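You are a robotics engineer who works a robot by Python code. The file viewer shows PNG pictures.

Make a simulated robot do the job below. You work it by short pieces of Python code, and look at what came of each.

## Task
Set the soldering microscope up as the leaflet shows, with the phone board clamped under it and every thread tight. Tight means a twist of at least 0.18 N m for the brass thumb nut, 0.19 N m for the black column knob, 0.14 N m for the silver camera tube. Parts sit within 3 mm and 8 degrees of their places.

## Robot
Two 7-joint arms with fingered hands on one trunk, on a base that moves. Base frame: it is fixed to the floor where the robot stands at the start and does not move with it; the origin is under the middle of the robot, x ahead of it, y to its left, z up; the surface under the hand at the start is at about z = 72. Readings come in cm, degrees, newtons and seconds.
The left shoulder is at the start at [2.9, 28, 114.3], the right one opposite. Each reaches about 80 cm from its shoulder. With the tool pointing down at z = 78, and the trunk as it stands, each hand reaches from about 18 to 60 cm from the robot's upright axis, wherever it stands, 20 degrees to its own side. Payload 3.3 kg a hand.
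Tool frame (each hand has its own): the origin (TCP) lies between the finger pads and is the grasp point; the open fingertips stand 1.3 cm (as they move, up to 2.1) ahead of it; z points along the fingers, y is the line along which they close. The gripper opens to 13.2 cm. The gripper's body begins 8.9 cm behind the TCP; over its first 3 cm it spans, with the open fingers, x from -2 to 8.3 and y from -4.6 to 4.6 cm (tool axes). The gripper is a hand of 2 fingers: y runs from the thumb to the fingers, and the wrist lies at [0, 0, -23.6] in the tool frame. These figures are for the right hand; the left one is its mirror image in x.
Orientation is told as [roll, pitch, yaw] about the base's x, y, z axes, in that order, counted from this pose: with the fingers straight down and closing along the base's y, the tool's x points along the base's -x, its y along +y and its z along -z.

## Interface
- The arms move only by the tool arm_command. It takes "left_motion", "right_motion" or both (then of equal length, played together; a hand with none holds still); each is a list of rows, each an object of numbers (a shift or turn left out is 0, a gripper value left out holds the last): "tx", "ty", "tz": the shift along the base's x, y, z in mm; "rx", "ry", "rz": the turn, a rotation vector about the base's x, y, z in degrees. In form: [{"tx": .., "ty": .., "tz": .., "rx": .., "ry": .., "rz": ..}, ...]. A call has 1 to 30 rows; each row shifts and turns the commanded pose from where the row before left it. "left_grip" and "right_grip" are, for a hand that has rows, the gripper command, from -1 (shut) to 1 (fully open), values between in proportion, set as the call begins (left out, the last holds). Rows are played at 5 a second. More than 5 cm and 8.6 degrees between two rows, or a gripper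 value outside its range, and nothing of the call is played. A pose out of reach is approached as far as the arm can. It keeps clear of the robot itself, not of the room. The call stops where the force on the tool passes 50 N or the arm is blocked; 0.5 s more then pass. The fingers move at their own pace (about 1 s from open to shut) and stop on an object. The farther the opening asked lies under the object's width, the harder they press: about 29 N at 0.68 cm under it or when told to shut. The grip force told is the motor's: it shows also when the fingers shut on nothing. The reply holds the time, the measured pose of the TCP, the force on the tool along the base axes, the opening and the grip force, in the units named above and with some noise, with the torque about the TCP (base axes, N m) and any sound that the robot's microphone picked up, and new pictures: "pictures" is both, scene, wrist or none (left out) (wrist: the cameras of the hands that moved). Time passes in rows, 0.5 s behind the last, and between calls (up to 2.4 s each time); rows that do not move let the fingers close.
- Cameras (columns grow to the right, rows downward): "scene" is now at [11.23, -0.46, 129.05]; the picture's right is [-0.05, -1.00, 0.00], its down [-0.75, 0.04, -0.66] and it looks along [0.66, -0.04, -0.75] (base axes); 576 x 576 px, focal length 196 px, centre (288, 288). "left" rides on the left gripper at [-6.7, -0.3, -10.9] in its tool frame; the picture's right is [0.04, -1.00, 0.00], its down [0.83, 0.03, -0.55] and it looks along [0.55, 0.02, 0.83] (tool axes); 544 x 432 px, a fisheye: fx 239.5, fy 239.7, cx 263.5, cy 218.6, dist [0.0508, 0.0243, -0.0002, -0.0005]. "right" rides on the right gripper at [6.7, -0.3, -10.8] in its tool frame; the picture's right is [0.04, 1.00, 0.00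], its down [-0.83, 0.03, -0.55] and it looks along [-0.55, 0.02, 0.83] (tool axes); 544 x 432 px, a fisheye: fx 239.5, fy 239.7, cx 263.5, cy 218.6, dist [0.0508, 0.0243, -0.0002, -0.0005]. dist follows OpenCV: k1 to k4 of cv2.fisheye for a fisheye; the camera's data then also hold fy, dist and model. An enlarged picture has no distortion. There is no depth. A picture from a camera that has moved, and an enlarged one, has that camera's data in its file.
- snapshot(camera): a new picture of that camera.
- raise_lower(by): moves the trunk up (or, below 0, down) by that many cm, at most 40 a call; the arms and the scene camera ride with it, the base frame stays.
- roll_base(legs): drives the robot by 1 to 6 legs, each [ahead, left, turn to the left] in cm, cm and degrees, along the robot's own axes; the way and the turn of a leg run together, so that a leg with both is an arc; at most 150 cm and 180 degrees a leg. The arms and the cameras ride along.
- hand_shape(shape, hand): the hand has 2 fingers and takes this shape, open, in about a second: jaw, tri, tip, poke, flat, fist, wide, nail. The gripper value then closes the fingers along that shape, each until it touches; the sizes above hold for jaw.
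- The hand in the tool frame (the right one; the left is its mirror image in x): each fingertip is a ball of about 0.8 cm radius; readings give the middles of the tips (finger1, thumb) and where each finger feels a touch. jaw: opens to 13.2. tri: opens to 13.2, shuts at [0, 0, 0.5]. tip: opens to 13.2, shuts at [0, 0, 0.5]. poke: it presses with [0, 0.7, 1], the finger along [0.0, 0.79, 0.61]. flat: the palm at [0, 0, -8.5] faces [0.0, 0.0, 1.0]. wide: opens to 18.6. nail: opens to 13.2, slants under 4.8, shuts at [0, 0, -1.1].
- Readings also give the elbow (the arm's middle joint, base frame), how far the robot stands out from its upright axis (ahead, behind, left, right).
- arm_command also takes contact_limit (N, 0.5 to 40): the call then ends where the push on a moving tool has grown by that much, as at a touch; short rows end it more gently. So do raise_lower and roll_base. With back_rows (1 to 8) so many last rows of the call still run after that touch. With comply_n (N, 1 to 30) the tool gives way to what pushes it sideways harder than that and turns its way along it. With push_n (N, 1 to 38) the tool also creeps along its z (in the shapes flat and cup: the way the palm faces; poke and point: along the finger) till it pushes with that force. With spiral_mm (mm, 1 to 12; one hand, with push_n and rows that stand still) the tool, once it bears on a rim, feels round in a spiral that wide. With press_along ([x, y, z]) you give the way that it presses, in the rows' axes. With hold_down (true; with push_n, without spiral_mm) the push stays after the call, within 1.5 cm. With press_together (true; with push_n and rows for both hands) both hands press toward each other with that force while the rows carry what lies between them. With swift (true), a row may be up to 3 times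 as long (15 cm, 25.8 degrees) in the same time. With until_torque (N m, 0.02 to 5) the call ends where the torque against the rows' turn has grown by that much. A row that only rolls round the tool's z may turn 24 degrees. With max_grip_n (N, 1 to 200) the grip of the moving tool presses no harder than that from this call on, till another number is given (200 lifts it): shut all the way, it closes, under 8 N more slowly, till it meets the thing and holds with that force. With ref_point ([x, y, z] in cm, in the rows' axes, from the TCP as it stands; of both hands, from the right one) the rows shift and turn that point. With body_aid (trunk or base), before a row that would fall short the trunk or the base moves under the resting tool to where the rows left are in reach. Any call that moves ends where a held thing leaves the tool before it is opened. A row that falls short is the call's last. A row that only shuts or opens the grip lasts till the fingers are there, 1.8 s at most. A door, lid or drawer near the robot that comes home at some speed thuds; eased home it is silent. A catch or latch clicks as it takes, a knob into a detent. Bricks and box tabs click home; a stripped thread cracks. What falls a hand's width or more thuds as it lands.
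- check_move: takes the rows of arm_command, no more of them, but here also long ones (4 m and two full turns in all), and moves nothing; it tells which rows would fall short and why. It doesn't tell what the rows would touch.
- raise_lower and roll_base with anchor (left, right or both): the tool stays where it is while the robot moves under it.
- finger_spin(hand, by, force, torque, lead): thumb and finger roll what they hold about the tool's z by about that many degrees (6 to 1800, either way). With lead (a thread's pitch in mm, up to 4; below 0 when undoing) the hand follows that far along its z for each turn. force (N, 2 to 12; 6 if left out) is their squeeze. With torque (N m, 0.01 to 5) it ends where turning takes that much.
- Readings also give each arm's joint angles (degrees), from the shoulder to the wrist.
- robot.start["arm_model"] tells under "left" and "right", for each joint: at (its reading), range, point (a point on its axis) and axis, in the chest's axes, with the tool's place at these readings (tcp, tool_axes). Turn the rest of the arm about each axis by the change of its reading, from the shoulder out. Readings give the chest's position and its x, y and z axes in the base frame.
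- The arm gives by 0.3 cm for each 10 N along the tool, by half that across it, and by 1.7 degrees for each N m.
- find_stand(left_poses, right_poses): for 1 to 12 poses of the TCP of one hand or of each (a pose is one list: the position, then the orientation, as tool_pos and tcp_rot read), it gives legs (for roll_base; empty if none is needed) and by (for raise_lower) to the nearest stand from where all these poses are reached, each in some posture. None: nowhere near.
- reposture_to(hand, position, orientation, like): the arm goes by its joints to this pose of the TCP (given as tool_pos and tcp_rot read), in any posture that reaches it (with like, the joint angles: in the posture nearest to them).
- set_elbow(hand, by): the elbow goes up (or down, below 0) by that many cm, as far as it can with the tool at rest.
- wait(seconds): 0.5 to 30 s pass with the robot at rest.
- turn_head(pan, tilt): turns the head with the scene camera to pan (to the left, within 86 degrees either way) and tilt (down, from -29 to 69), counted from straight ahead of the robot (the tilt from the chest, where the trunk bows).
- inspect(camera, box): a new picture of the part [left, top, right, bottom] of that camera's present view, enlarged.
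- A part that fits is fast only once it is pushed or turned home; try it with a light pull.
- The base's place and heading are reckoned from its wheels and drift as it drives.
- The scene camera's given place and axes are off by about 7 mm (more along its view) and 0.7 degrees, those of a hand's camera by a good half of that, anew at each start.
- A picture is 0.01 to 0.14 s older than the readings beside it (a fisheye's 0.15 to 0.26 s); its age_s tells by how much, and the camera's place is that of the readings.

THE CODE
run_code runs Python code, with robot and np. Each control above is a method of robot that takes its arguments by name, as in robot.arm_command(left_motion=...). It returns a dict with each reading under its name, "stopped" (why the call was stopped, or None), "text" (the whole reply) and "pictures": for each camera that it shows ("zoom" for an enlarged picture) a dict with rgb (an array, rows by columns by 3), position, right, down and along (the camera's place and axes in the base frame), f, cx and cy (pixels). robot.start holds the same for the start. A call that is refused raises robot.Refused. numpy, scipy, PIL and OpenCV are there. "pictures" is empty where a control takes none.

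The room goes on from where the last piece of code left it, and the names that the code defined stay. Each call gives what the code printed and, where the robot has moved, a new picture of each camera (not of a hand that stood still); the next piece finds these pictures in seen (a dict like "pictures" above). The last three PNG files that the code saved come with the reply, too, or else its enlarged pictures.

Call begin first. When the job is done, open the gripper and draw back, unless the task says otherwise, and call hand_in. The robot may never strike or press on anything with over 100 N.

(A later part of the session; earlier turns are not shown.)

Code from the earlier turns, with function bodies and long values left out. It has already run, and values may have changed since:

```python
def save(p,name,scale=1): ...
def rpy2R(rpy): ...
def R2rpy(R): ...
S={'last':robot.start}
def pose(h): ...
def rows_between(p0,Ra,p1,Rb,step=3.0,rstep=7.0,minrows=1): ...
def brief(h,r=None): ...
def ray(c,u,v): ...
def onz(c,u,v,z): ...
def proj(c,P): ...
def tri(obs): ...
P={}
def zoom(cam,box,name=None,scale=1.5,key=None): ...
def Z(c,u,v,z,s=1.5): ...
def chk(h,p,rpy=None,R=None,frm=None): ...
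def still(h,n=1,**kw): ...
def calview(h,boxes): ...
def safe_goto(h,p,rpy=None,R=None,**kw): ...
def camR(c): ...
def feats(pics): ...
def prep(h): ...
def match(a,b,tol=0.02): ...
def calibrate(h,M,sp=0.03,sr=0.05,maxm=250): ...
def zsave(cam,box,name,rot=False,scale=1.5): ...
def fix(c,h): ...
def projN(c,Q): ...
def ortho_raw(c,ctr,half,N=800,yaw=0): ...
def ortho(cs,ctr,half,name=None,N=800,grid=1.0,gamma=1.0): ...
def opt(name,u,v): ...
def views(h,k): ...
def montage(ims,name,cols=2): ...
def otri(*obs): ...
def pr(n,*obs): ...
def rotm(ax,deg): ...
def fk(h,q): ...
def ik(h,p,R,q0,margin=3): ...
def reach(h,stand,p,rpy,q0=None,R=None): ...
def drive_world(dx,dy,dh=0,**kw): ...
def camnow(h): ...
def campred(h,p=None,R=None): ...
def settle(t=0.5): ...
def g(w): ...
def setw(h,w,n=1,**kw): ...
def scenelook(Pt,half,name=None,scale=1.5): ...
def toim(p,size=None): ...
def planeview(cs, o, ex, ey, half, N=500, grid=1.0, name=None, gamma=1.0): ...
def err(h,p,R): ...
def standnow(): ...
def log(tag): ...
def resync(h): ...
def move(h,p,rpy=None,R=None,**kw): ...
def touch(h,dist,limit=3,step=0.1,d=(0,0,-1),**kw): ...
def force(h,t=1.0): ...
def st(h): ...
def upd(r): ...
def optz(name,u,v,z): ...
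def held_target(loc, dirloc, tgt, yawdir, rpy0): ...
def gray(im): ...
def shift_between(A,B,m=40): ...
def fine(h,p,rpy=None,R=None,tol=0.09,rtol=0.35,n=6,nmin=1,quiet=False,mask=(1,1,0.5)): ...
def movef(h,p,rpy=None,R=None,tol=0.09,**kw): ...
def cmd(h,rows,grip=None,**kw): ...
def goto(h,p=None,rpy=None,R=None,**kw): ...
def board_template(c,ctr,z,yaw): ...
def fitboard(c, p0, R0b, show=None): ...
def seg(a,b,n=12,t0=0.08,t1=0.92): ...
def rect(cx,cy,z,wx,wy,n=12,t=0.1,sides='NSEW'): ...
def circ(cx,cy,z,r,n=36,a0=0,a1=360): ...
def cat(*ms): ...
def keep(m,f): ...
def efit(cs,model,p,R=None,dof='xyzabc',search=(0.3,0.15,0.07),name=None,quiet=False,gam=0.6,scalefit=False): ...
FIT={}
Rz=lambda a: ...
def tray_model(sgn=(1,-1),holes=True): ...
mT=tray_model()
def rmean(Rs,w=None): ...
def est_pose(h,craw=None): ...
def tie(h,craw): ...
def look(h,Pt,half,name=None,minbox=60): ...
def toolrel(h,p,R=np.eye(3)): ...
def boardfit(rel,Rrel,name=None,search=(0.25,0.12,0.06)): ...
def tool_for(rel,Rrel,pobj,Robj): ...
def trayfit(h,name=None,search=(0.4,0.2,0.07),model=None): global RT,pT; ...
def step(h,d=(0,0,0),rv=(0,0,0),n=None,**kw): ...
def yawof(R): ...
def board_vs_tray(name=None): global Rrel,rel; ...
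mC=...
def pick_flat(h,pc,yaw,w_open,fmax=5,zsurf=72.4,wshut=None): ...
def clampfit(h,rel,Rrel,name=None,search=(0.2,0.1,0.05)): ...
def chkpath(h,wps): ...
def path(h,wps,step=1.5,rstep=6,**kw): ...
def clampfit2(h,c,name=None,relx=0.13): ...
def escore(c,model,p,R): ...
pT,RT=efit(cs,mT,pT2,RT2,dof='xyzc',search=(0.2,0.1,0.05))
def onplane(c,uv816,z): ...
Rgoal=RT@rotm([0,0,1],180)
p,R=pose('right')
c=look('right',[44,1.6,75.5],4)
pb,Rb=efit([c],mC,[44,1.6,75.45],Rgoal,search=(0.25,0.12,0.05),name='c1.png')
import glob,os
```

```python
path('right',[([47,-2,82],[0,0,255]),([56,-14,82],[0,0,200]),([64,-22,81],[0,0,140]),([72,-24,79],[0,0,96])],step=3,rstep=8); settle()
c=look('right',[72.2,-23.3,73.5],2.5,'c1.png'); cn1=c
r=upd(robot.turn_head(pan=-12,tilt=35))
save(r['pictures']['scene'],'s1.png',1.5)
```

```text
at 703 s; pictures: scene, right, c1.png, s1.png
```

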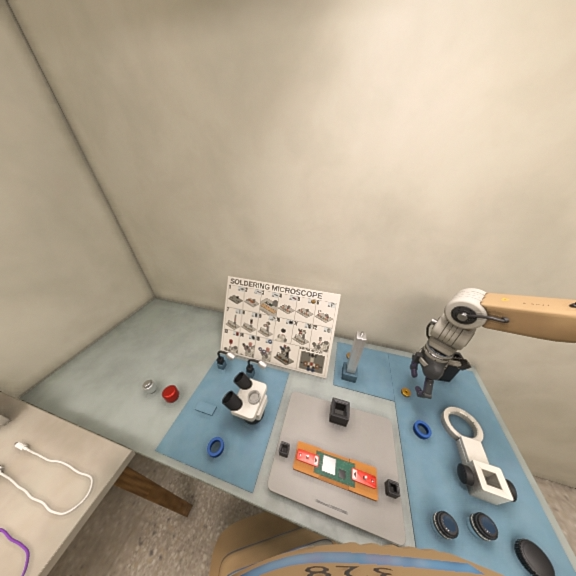

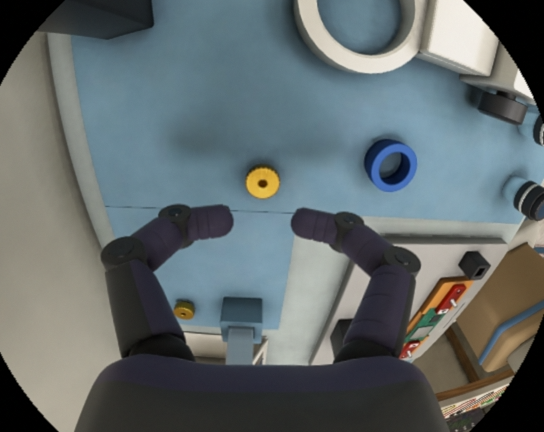

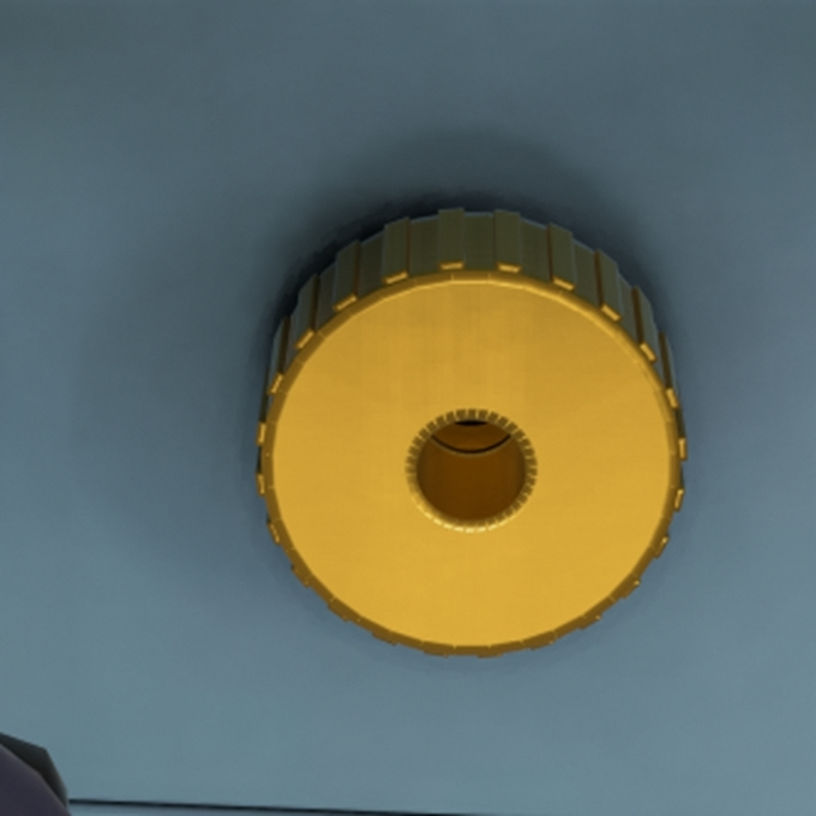

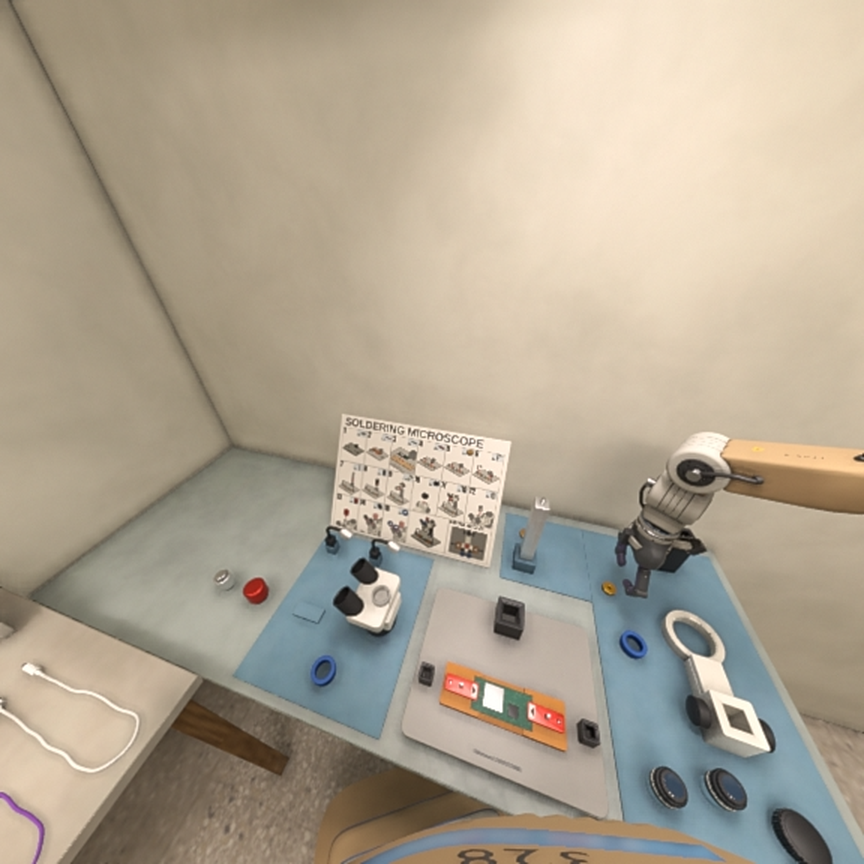

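```python
z=robot.inspect(camera='scene',box=[276,288,340,330])['pictures']['zoom']; save(z,'z0.png',2)
z=robot.inspect(camera='scene',box=[396,382,416,402])['pictures']['zoom']; save(z,'z1.png',1)
```

```text
at 703 s; pictures: z0.png, z1.png
```

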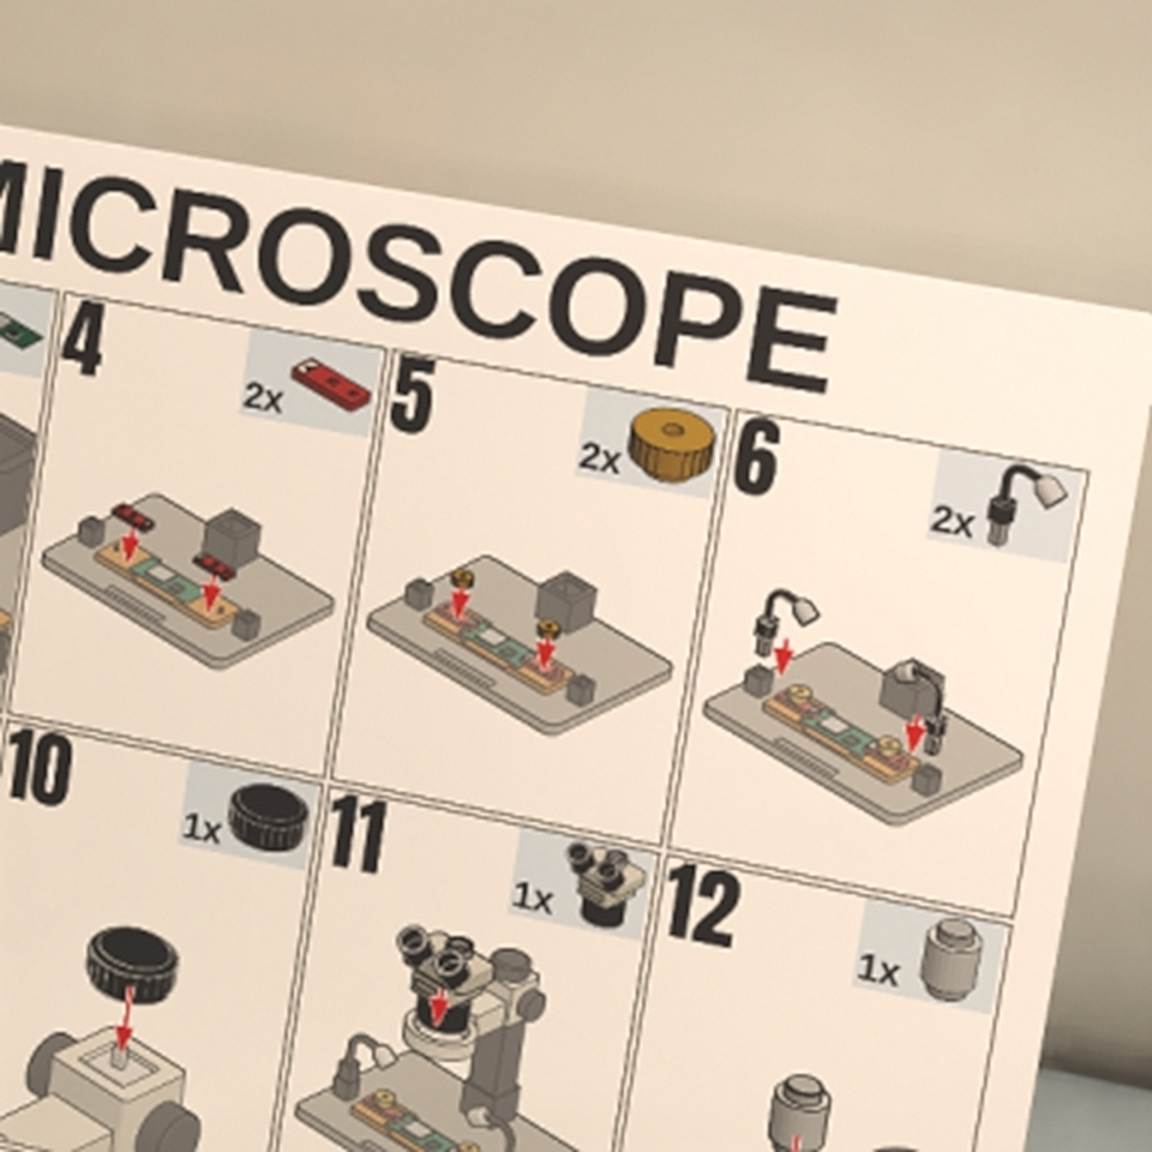

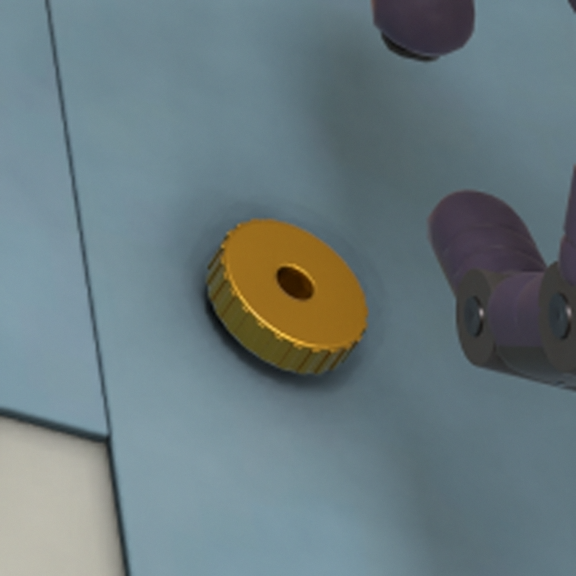

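```python
mN=cat(circ(0,0,0,1.225,40),circ(0,0,0,0.39,20))
p1,_=efit([cn1],mN,onplane(cn1,(471,470),73.9),dof='xys',search=(0.1,0.05,0.03),name='c0.png'); print(FIT['sc'])
move('right',[72,-24,77],[0,0,186],step=1.5); settle()
cn2=look('right',p1,2.5)
move('right',[72,-23,76.5],[0,0,96],step=1.5); settle()
cn3=look('right',p1,2.5)
for cc in ([cn1,cn2],[cn2,cn3],[cn1,cn2,cn3]):
    p2,_=efit(cc,mN,p1,dof='xyzs',search=(0.3,0.15,0.05,0.03),name='c1.png')
```

```text
fit [ 71.993 -23.166  73.9  ] rpy [0. 0. 0.] sc 1.001 inl 56/60 med 0.004
1.000904051696841
fit [ 72.037 -23.201  73.868] rpy [0. 0. 0.] sc 1.033 inl 75/120 med 0.012
fit [ 72.119 -23.241  73.955] rpy [0. 0. 0.] sc 1.019 inl 86/120 med 0.011
fit [ 72.052 -23.209  73.904] rpy [0. 0. 0.] sc 1.049 inl 132/180 med 0.011
at 711 s; pictures: scene, right, c0.png, c1.png
```

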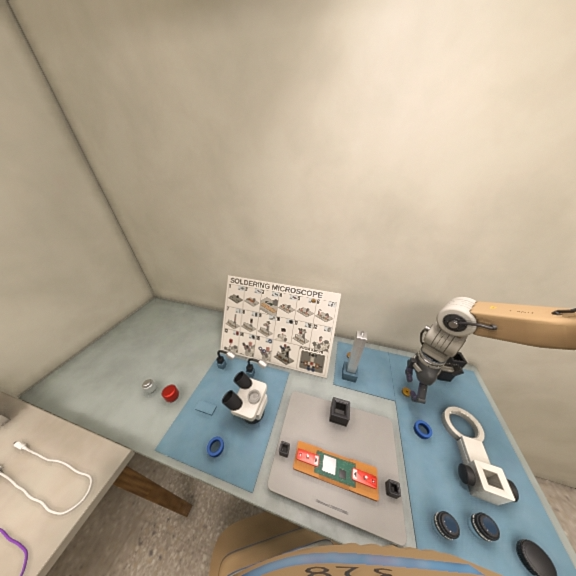

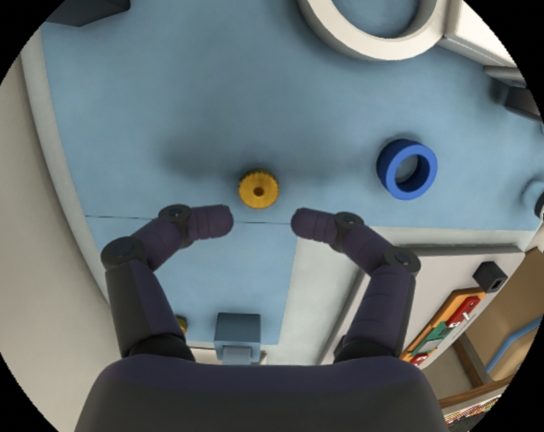

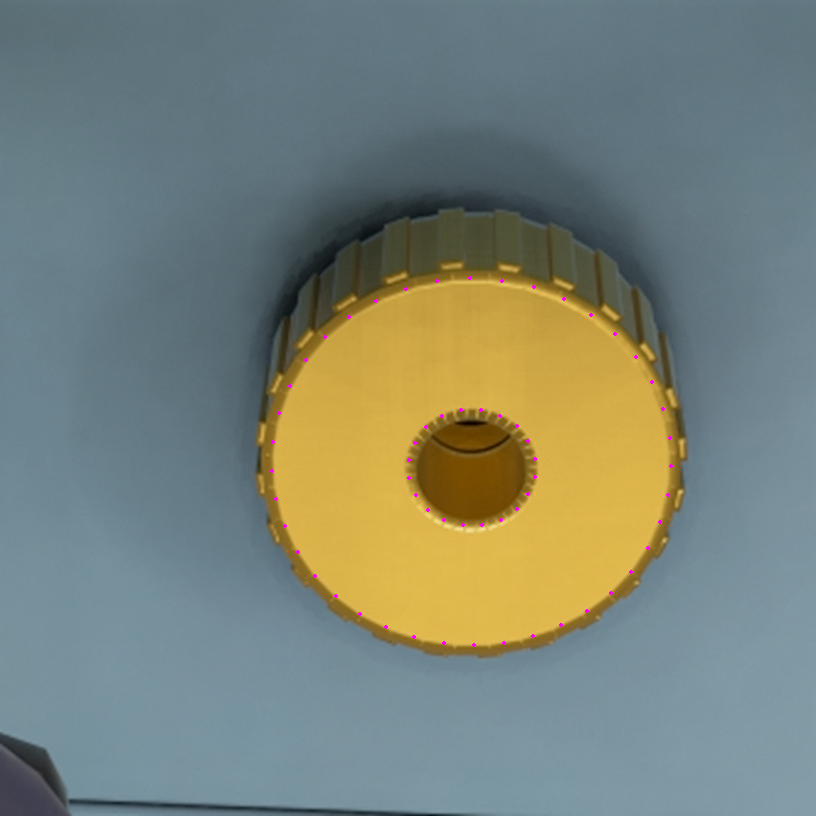

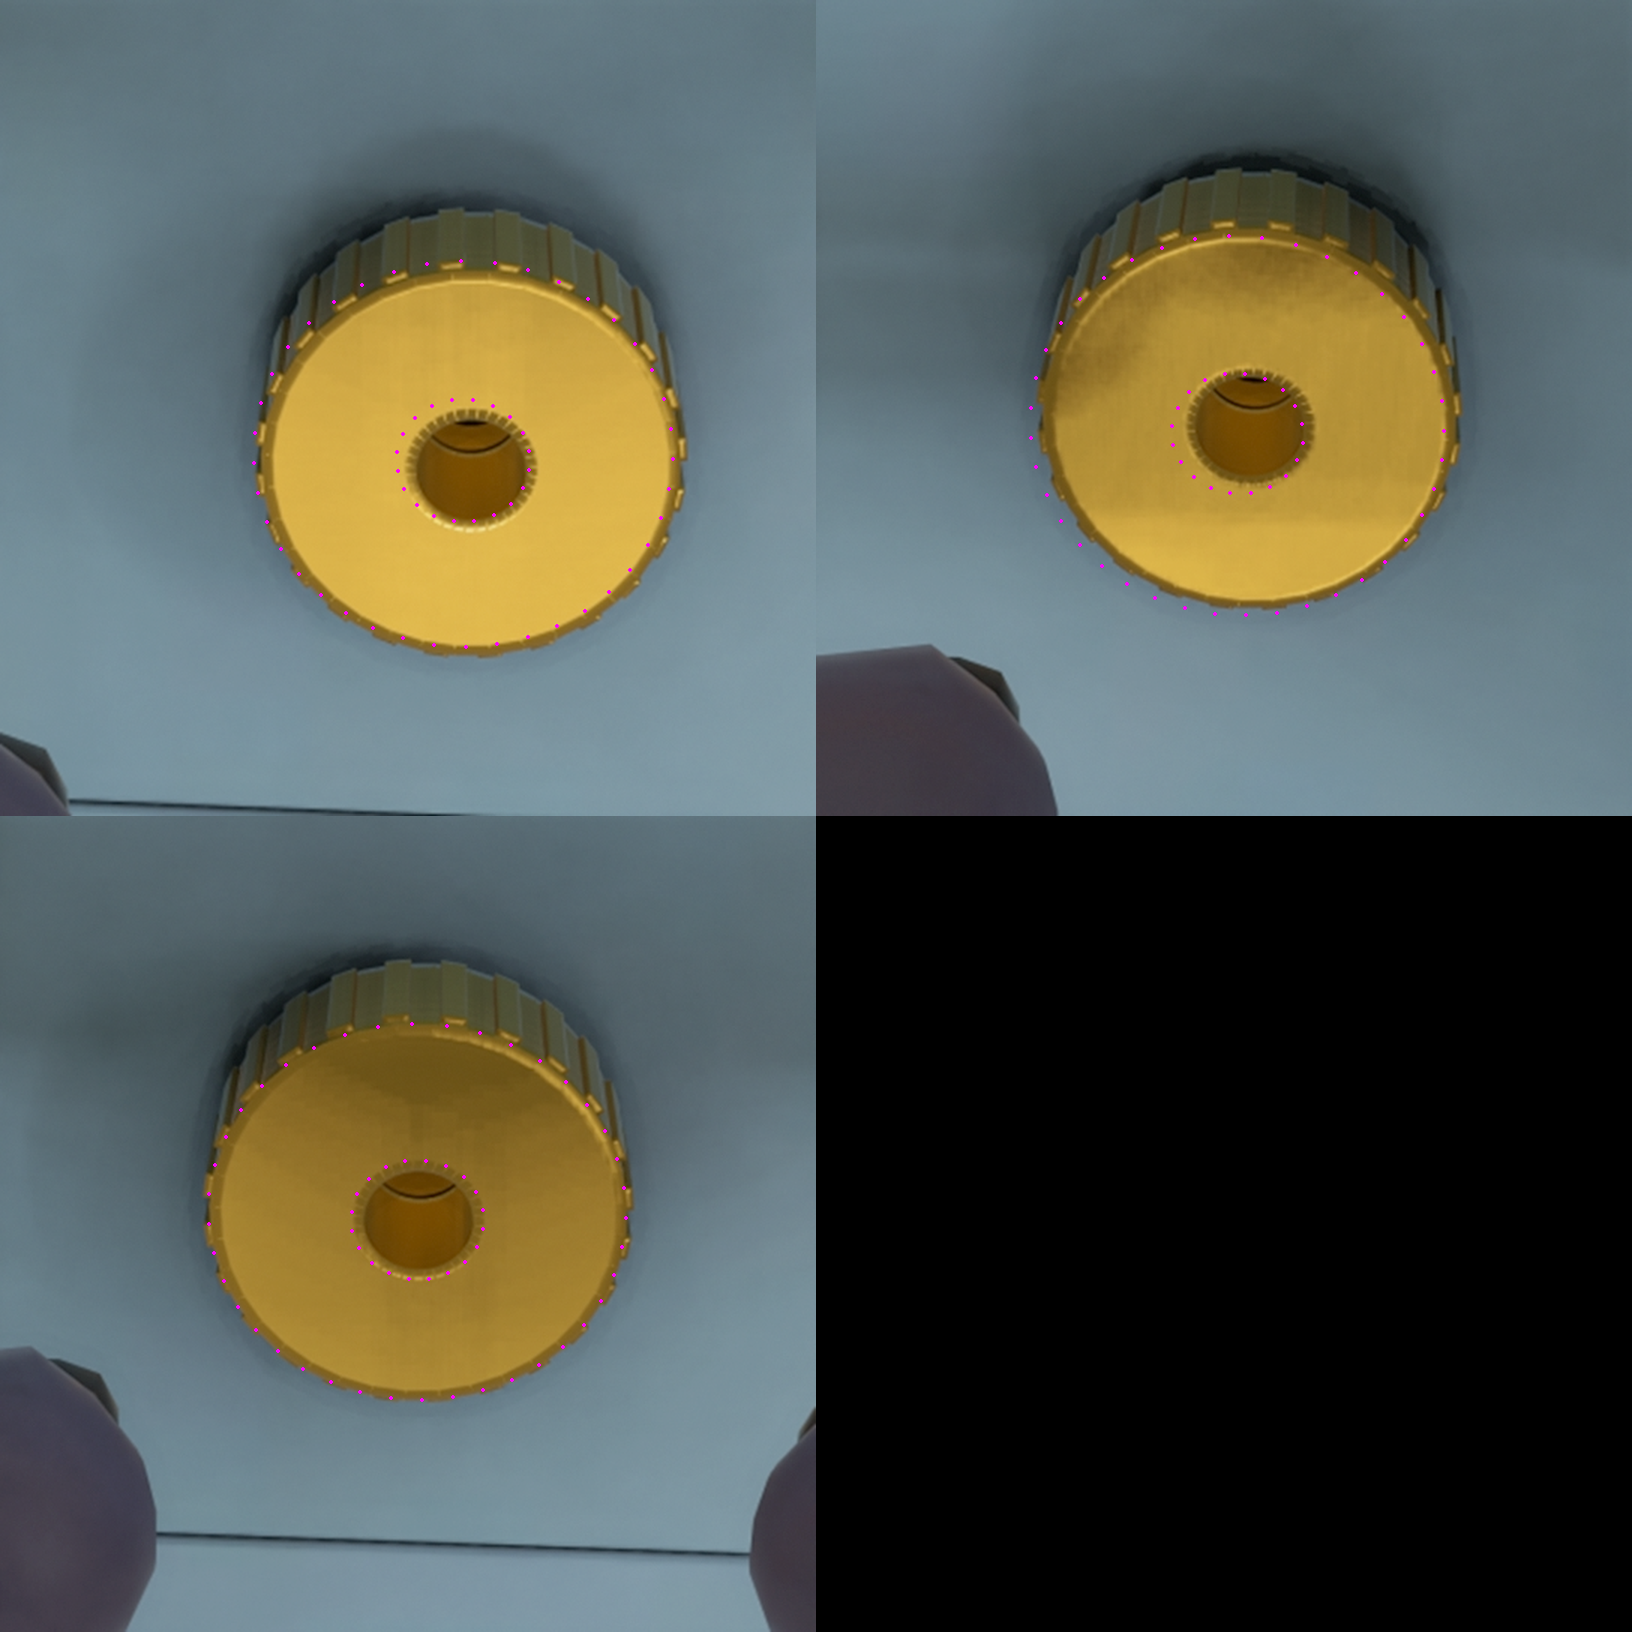

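```python
mN=cat(circ(0,0,0,1.225,40),circ(0,0,0,0.39,20))
pN,_=efit([cn3],mN,[72.05,-23.21,73.9],dof='xy',search=(0.06,0.04,0.03))
movef('right',[pN[0]-0.05,pN[1],74.6],[0,0,96],step=0.8,grip=g(3.8))
goto('right',[pN[0]-0.05,pN[1],72.3],step=0.25,contact_limit=2.5); settle()
c=look('right',pN,2.5); pN2,_=efit([c],mN,pN,dof='xy',search=(0.2,0.1,0.04),name='c0.png'); print('rel',toolrel('right',pN2)[0])
```

```text
fit [ 72.044 -23.218  73.9  ] rpy [0. 0. 0.] sc 1.000 inl 57/60 med 0.005
fine 5 [ 0.044 -0.098 -0.1  ] [ 0.209 -0.078 -0.2  ] F [-0.4, -0.8, 0.3]
right pos [72.12, -23.12, 72.21] rot [0.1, 0.1, 96.0] F [0.8, -0.8, 0.4] T [0.05, 0.01, 0.01] w 3.7 gf 0.0 stop: None
fit [ 72.096 -23.202  73.9  ] rpy [0. 0. 0.] sc 1.000 inl 27/60 med 0.014
rel [ 0.034  0.049 -1.639]
at 718 s; pictures: scene, right, c0.png
```

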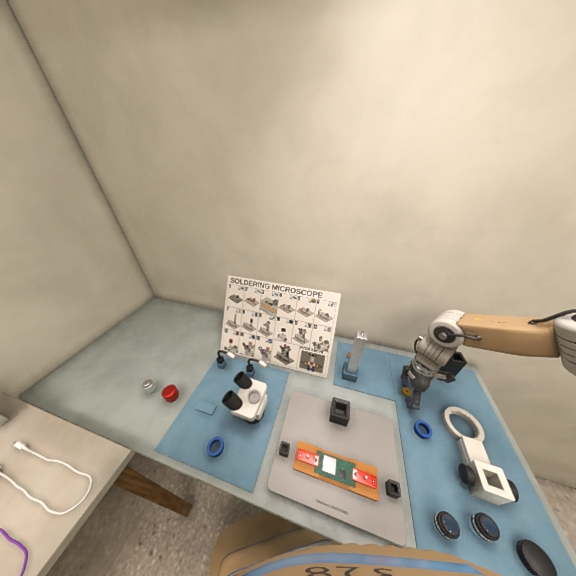

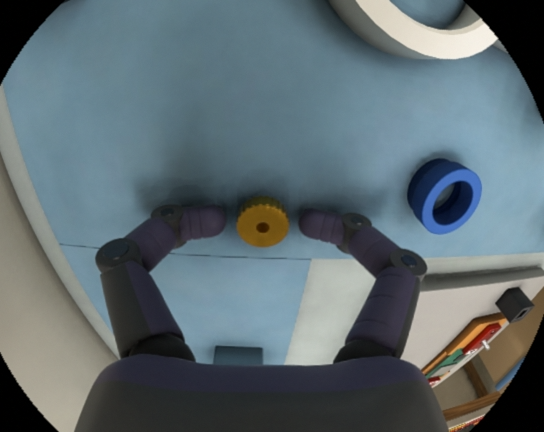

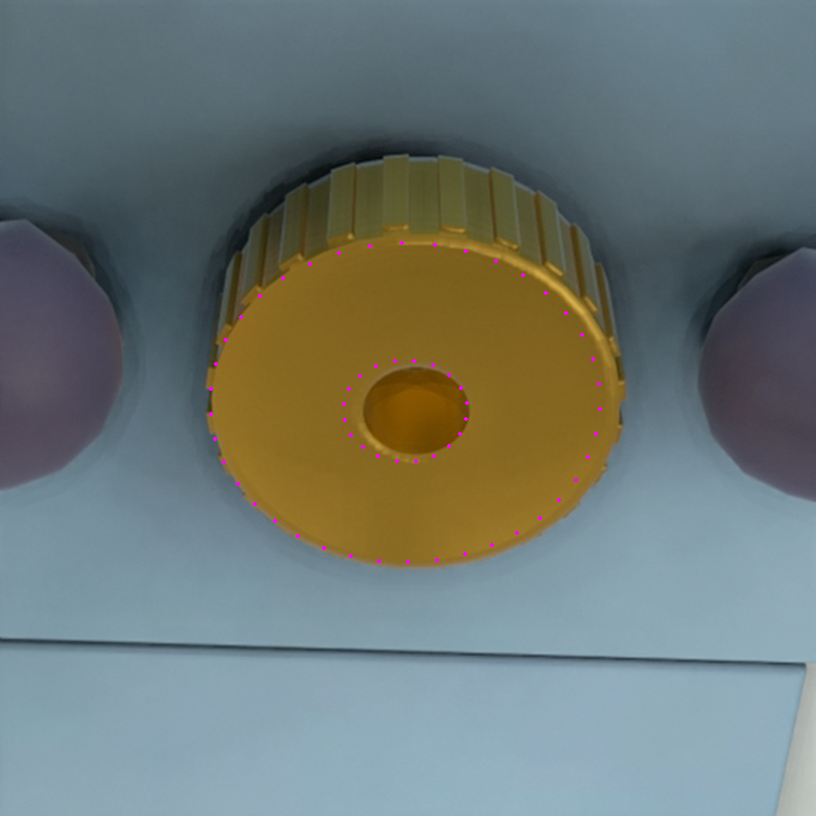

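```python
def viewang(c,p,R=np.eye(3)):
    d=R.T@(c['position']-p); return np.degrees(np.arctan2(d[1],d[0]))
def mNut(c,p,R=np.eye(3),fing=True):
    a=viewang(c,p,R)
    ms=[circ(0,0,-0.04,0.335,24),circ(0,0,-0.03,1.28,24,a+(125 if fing else 100),a+(235 if fing else 260)),circ(0,0,-1.1,1.285,16,a-45,a+45)]
    return cat(*ms)
def nutfit(h,rel,Rrel=None,name=None,dof='xyz',search=(0.15,0.08,0.04)):
    p,R=pose(h); c=look(h,p+R@rel,2.4); p,R=c['tool']
    Rn=R@(Rrel if Rrel is not None else np.diag([-1.,1,-1]))
    pn,Rn=efit([c],mNut(c,p+R@rel,Rn),p+R@rel,Rn,dof=dof,search=search,name=name)
    a,b=R.T@(pn-p),R.T@Rn; print('   rel',a,'axis',Rn[:,2]); return a,b,pn,Rn
pN2,_=efit([c],mNut(c,pN,fing=False),pN,dof='xy',search=(0.2,0.1,0.04),name='c0.png'); print('rel',toolrel('right',pN2)[0])
cmd('right',[dict(tx=0)]*3,grip=-1,max_grip_n=8); st('right')
step('right',(0,0,2.0),n=4); settle(); st('right')
rel,Rrel,pn,Rn=nutfit('right',np.array([0.03,-0.05,-1.64]),name='c1.png')
```

```text
fit [ 72.028 -23.185  73.9  ] rpy [0. 0. 0.] sc 1.000 inl 62/64 med 0.004
rel [ 0.009  0.115 -1.639]
right pos [72.12, -23.11, 72.22] rot [0.0, 0.1, 96.1] F [0.7, -0.8, -0.1] T [0.01, 0.02, 0.0] w 2.08 gf 8.0 stop: None
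   tips [[-0.03, 1.66, -1.16], [0.09, -2.01, -1.21]] touch [[0.03, 1.1, -1.07], [-0.13, -1.41, -1.2]] sound None
right pos [72.16, -23.26, 74.13] rot [0.0, 0.1, 96.1] F [-0.6, -0.3, 0.4] T [-0.01, 0.03, -0.01] w 2.04 gf 7.9 stop: None
   tips [[-0.03, 1.66, -1.16], [0.09, -2.01, -1.21]] touch [[0.04, 1.19, -1.11], [0.0, -1.48, -1.25]] sound None
fit [ 72.208 -23.19   75.834] rpy [ 0.05  0.08 96.1 ] sc 1.000 inl 63/64 med 0.005
   rel [-0.022 -0.051 -1.621] axis [0.001 0.002 1.   ]
at 721 s; pictures: scene, right, c0.png, c1.png
```

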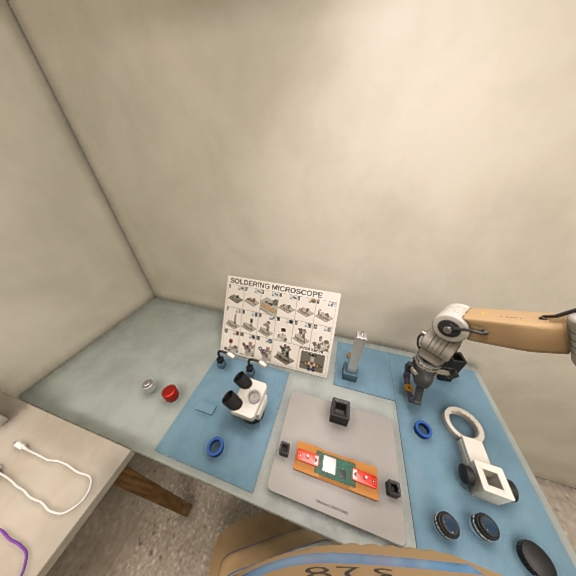

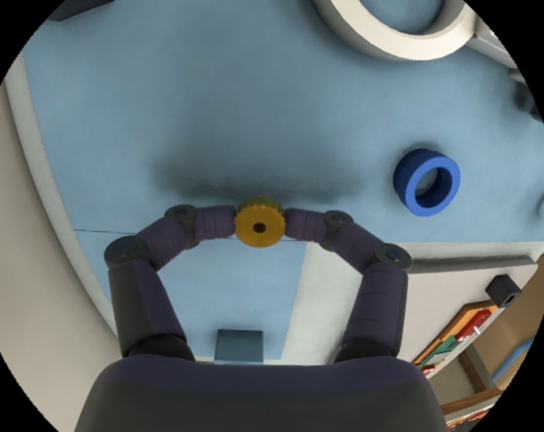

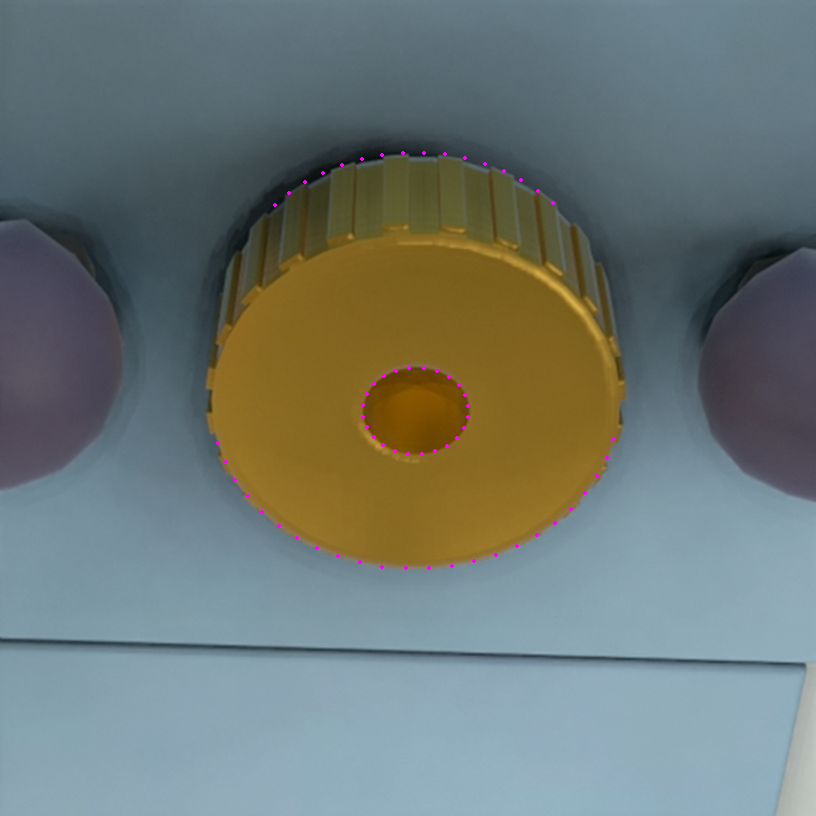

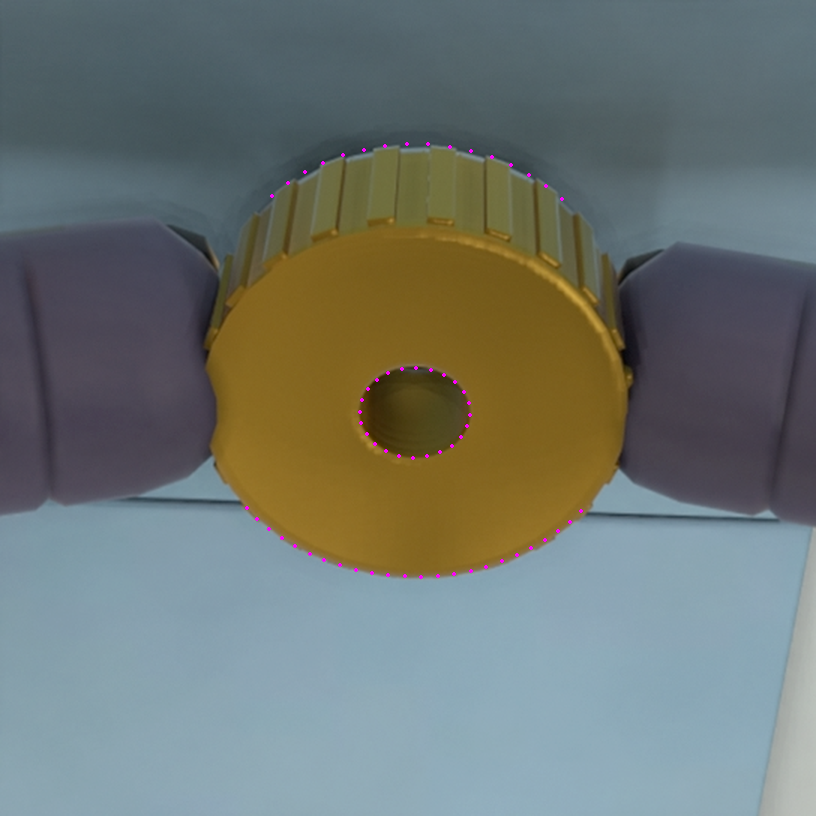

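```python
path('right',[([72.1,-23.2,78.5],[0,0,96]),([56,-16,80],[0,0,96]),([45.1,-11.2,80],[0,0,96])],step=1.5); settle(); st('right'); print(S['last']['right_joint angles'])
rel,Rrel,pn,Rn=nutfit('right',rel,name='c0.png',dof='xyzab')
c=look('right',[45.1,-11.9,75.5],4)
pb,Rb=efit([c],mC,[45.15,-11.92,75.5],RT,dof='xyzc',search=(0.3,0.15,0.08,0.04),name='c1.png')
```

```text
right pos [44.91, -11.25, 79.72] rot [0.0, 0.1, 96.1] F [-0.6, -0.7, -1.5] T [0.04, -0.02, 0.02] w 2.01 gf 8.0 stop: None
   tips [[-0.03, 1.66, -1.16], [0.09, -2.01, -1.21]] touch [[-0.03, 1.11, -1.07], [-0.04, -1.37, -1.18]] sound None
[85.8, 22.4, -120.1, 139.2, -71.8, -27.3, 51.9]
fit [ 45.045 -11.269  81.469] rpy [-0.59 -0.43 96.09] sc 1.000 inl 61/64 med 0.002
   rel [ 0.022 -0.008 -1.703] axis [-0.01  -0.009  1.   ]
fit [ 45.009 -11.993  75.78 ] rpy [0.   0.   4.36] sc 1.000 inl 67/106 med 0.005
at 727 s; pictures: scene, right, c0.png, c1.png
```

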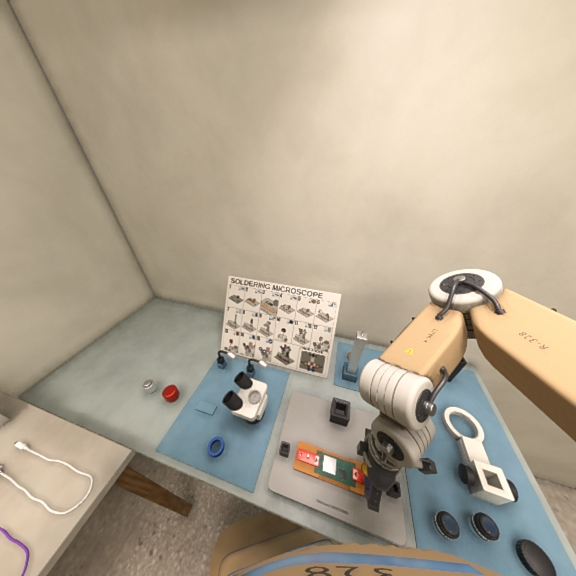

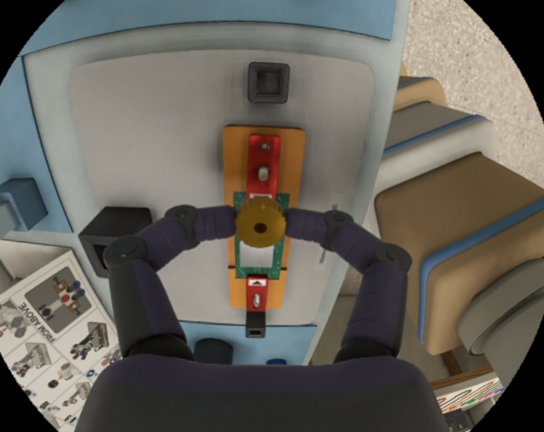

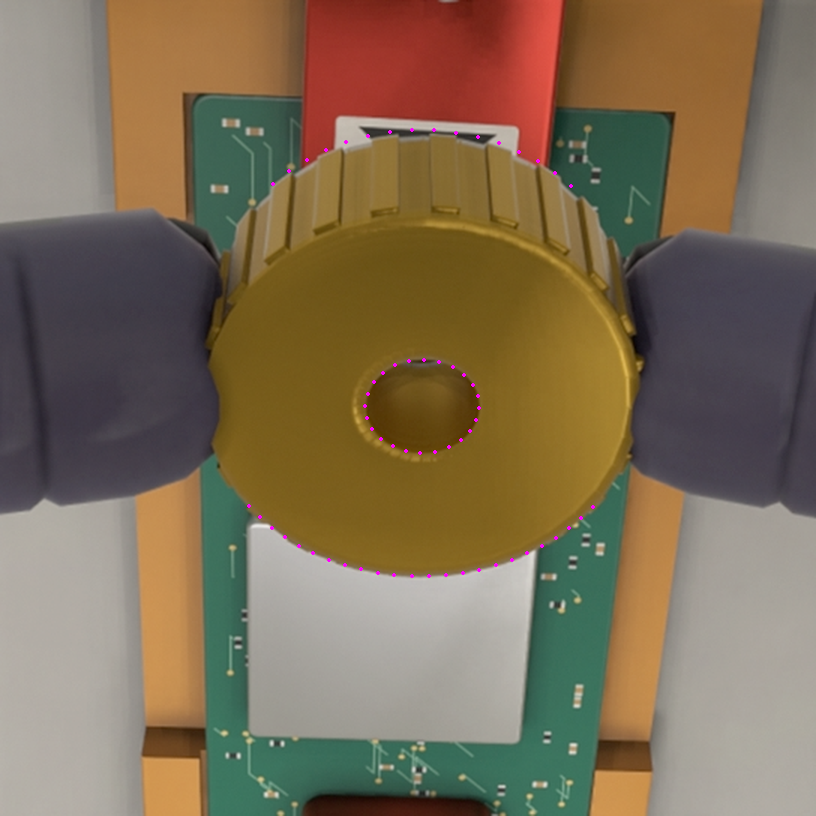

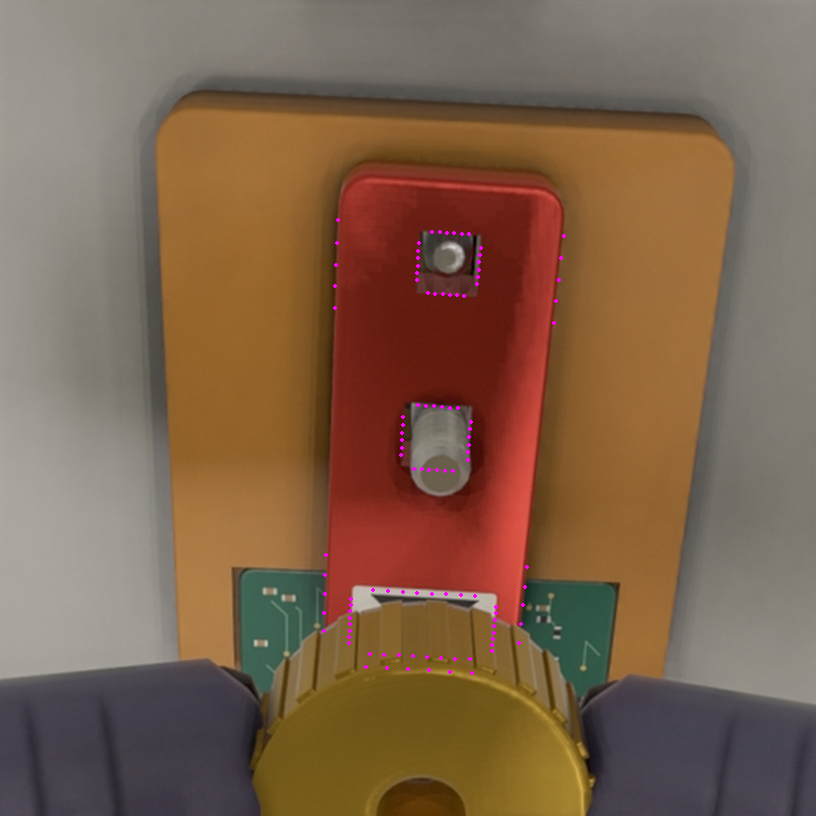

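```python
mCr=keep(mC,lambda X:X[:,1]<-0.25)
cs=[look('right',pT+RT@np.array([0,y,0]),4.3) for y in (6.8,-6.8)]
pT,RT=efit(cs,mT,pT,RT,dof='xyzc',search=(0.3,0.15,0.07))
pb,Rb=efit([c],mCr,[45.05,-11.9,pT[2]+0.72],RT,dof='xyc',search=(0.2,0.1,0.05),name='c1.png')
for z in (76.6,76.8,77.0): print(z,onplane(c,(440,472),z))
print('pin',onplane(c,(449,256),pT[2]+0.7), 'stud by tray',pT+RT@np.array([-0.05,-6.77,0]),'pin by tray',pT+RT@np.array([-0.05,-8.56,0]))
print('left tip',[onplane(cs[0],(408,408),z) for z in (76.6,)])
save(cs[0],'c0.png',816/cs[0]['rgb'].shape[1])
```

```text
fit [44.417 -5.181 74.818] rpy [0.   0.   6.23] sc 1.000 inl 44/152 med 0.013
fit [ 45.022 -11.923  75.538] rpy [0.   0.   4.23] sc 1.000 inl 37/40 med 0.008
76.6 [ 44.969 -11.984  76.6  ]
76.8 [ 44.983 -12.068  76.8  ]
77.0 [ 44.997 -12.152  77.   ]
pin [ 45.136 -13.772  75.518] stud by tray [ 45.101 -11.916  74.818] pin by tray [ 45.295 -13.695  74.818]
left tip [array([44.4  , -0.288, 76.6  ])]
at 727 s; pictures: c1.png, c0.png
```

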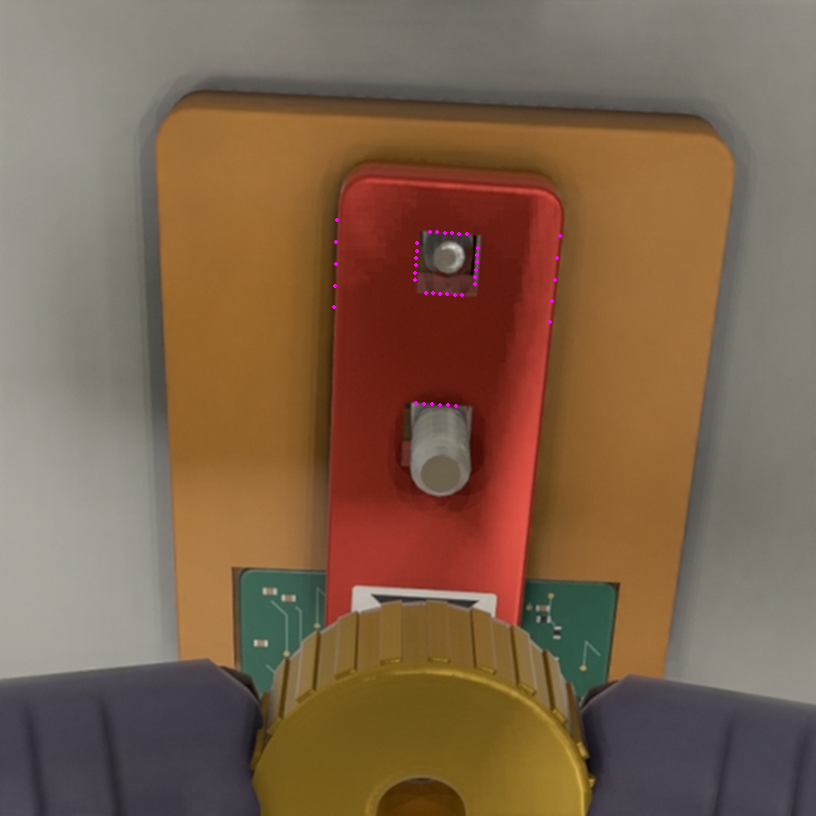

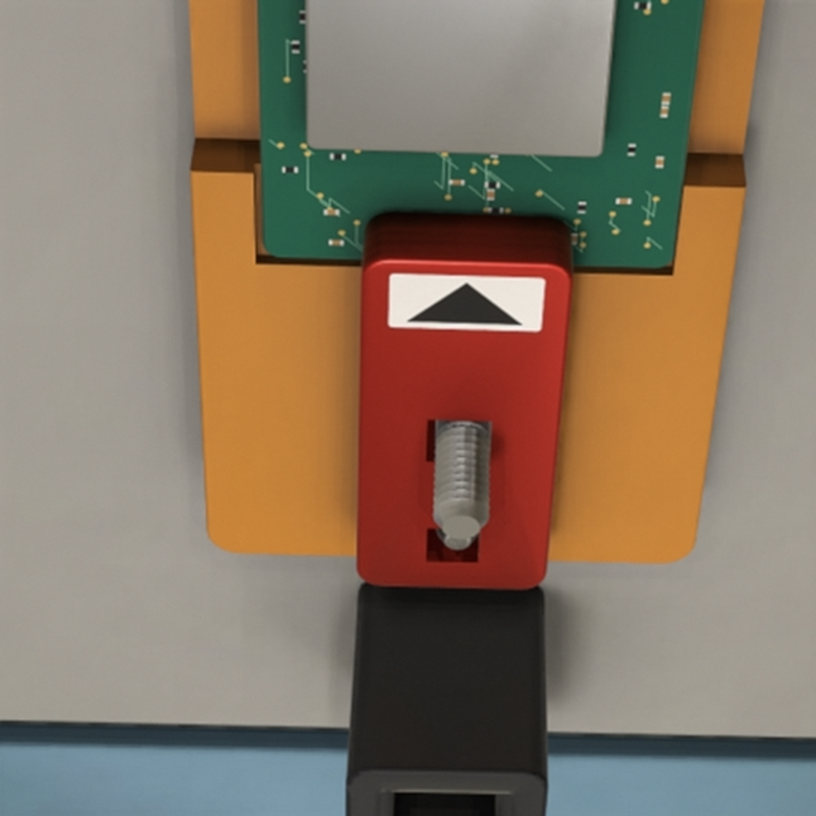

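```python
stud_in_clamp=Rb.T@(np.array([44.965,-11.985,pb[2]])-pb); print(stud_in_clamp)
zC=pb[2]; pbR,RbR=pb.copy(),Rb.copy()
rel=np.array([0.0,-0.04,-1.63])
def nut_over(h,pC,RC,sic,name=None):
    global rel
    settle()
    p,R=pose(h); c=look(h,p+R@np.array([0.9,0,0]),3.6); p,R=c['tool']
    Rn=R@np.diag([-1.,1,-1]); m=mNut(c,p+R@rel,Rn)
    pn,_=efit([c],m,p+R@rel,Rn,dof='xy',search=(0.1,0.06,0.04)); im1=FIT['ims'][0]
    pb,Rb=efit([c],keep(mC,lambda X:X[:,1]<-1.0),pC,RC,dof='xy',search=(0.2,0.1,0.05)); im2=FIT['ims'][0]
    if name: montage([im1,im2],name,2)
    s=pb+Rb@sic; d=s-pn; print('stud',s,'nut',pn,'d',d[:2],'rel',R.T@(pn-p)); return d[:2]
goto('right',[44.965-0.04,-11.985,77.0],step=0.5,contact_limit=2.5)
d=nut_over('right',pbR,RbR,stud_in_clamp,'c1.png')
```

```text
[-0.061 -0.057  0.   ]
right pos [45.31, -12.07, 77.16] rot [0.0, 0.3, 96.1] F [0.5, 0.4, 0.0] T [-0.01, -0.01, 0.02] w 2.01 gf 8.2 stop: None
fit [ 45.424 -11.959  78.882] rpy [ 0.01  0.13 96.11] sc 1.000 inl 60/64 med 0.009
fit [ 45.189 -11.942  75.538] rpy [0.   0.   4.23] sc 1.000 inl 28/34 med 0.006
stud [ 45.132 -12.003  75.538] nut [ 45.424 -11.959  78.882] d [-0.291 -0.044] rel [-0.045 -0.012 -1.63 ]
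at 729 s; pictures: scene, right, c1.png
```

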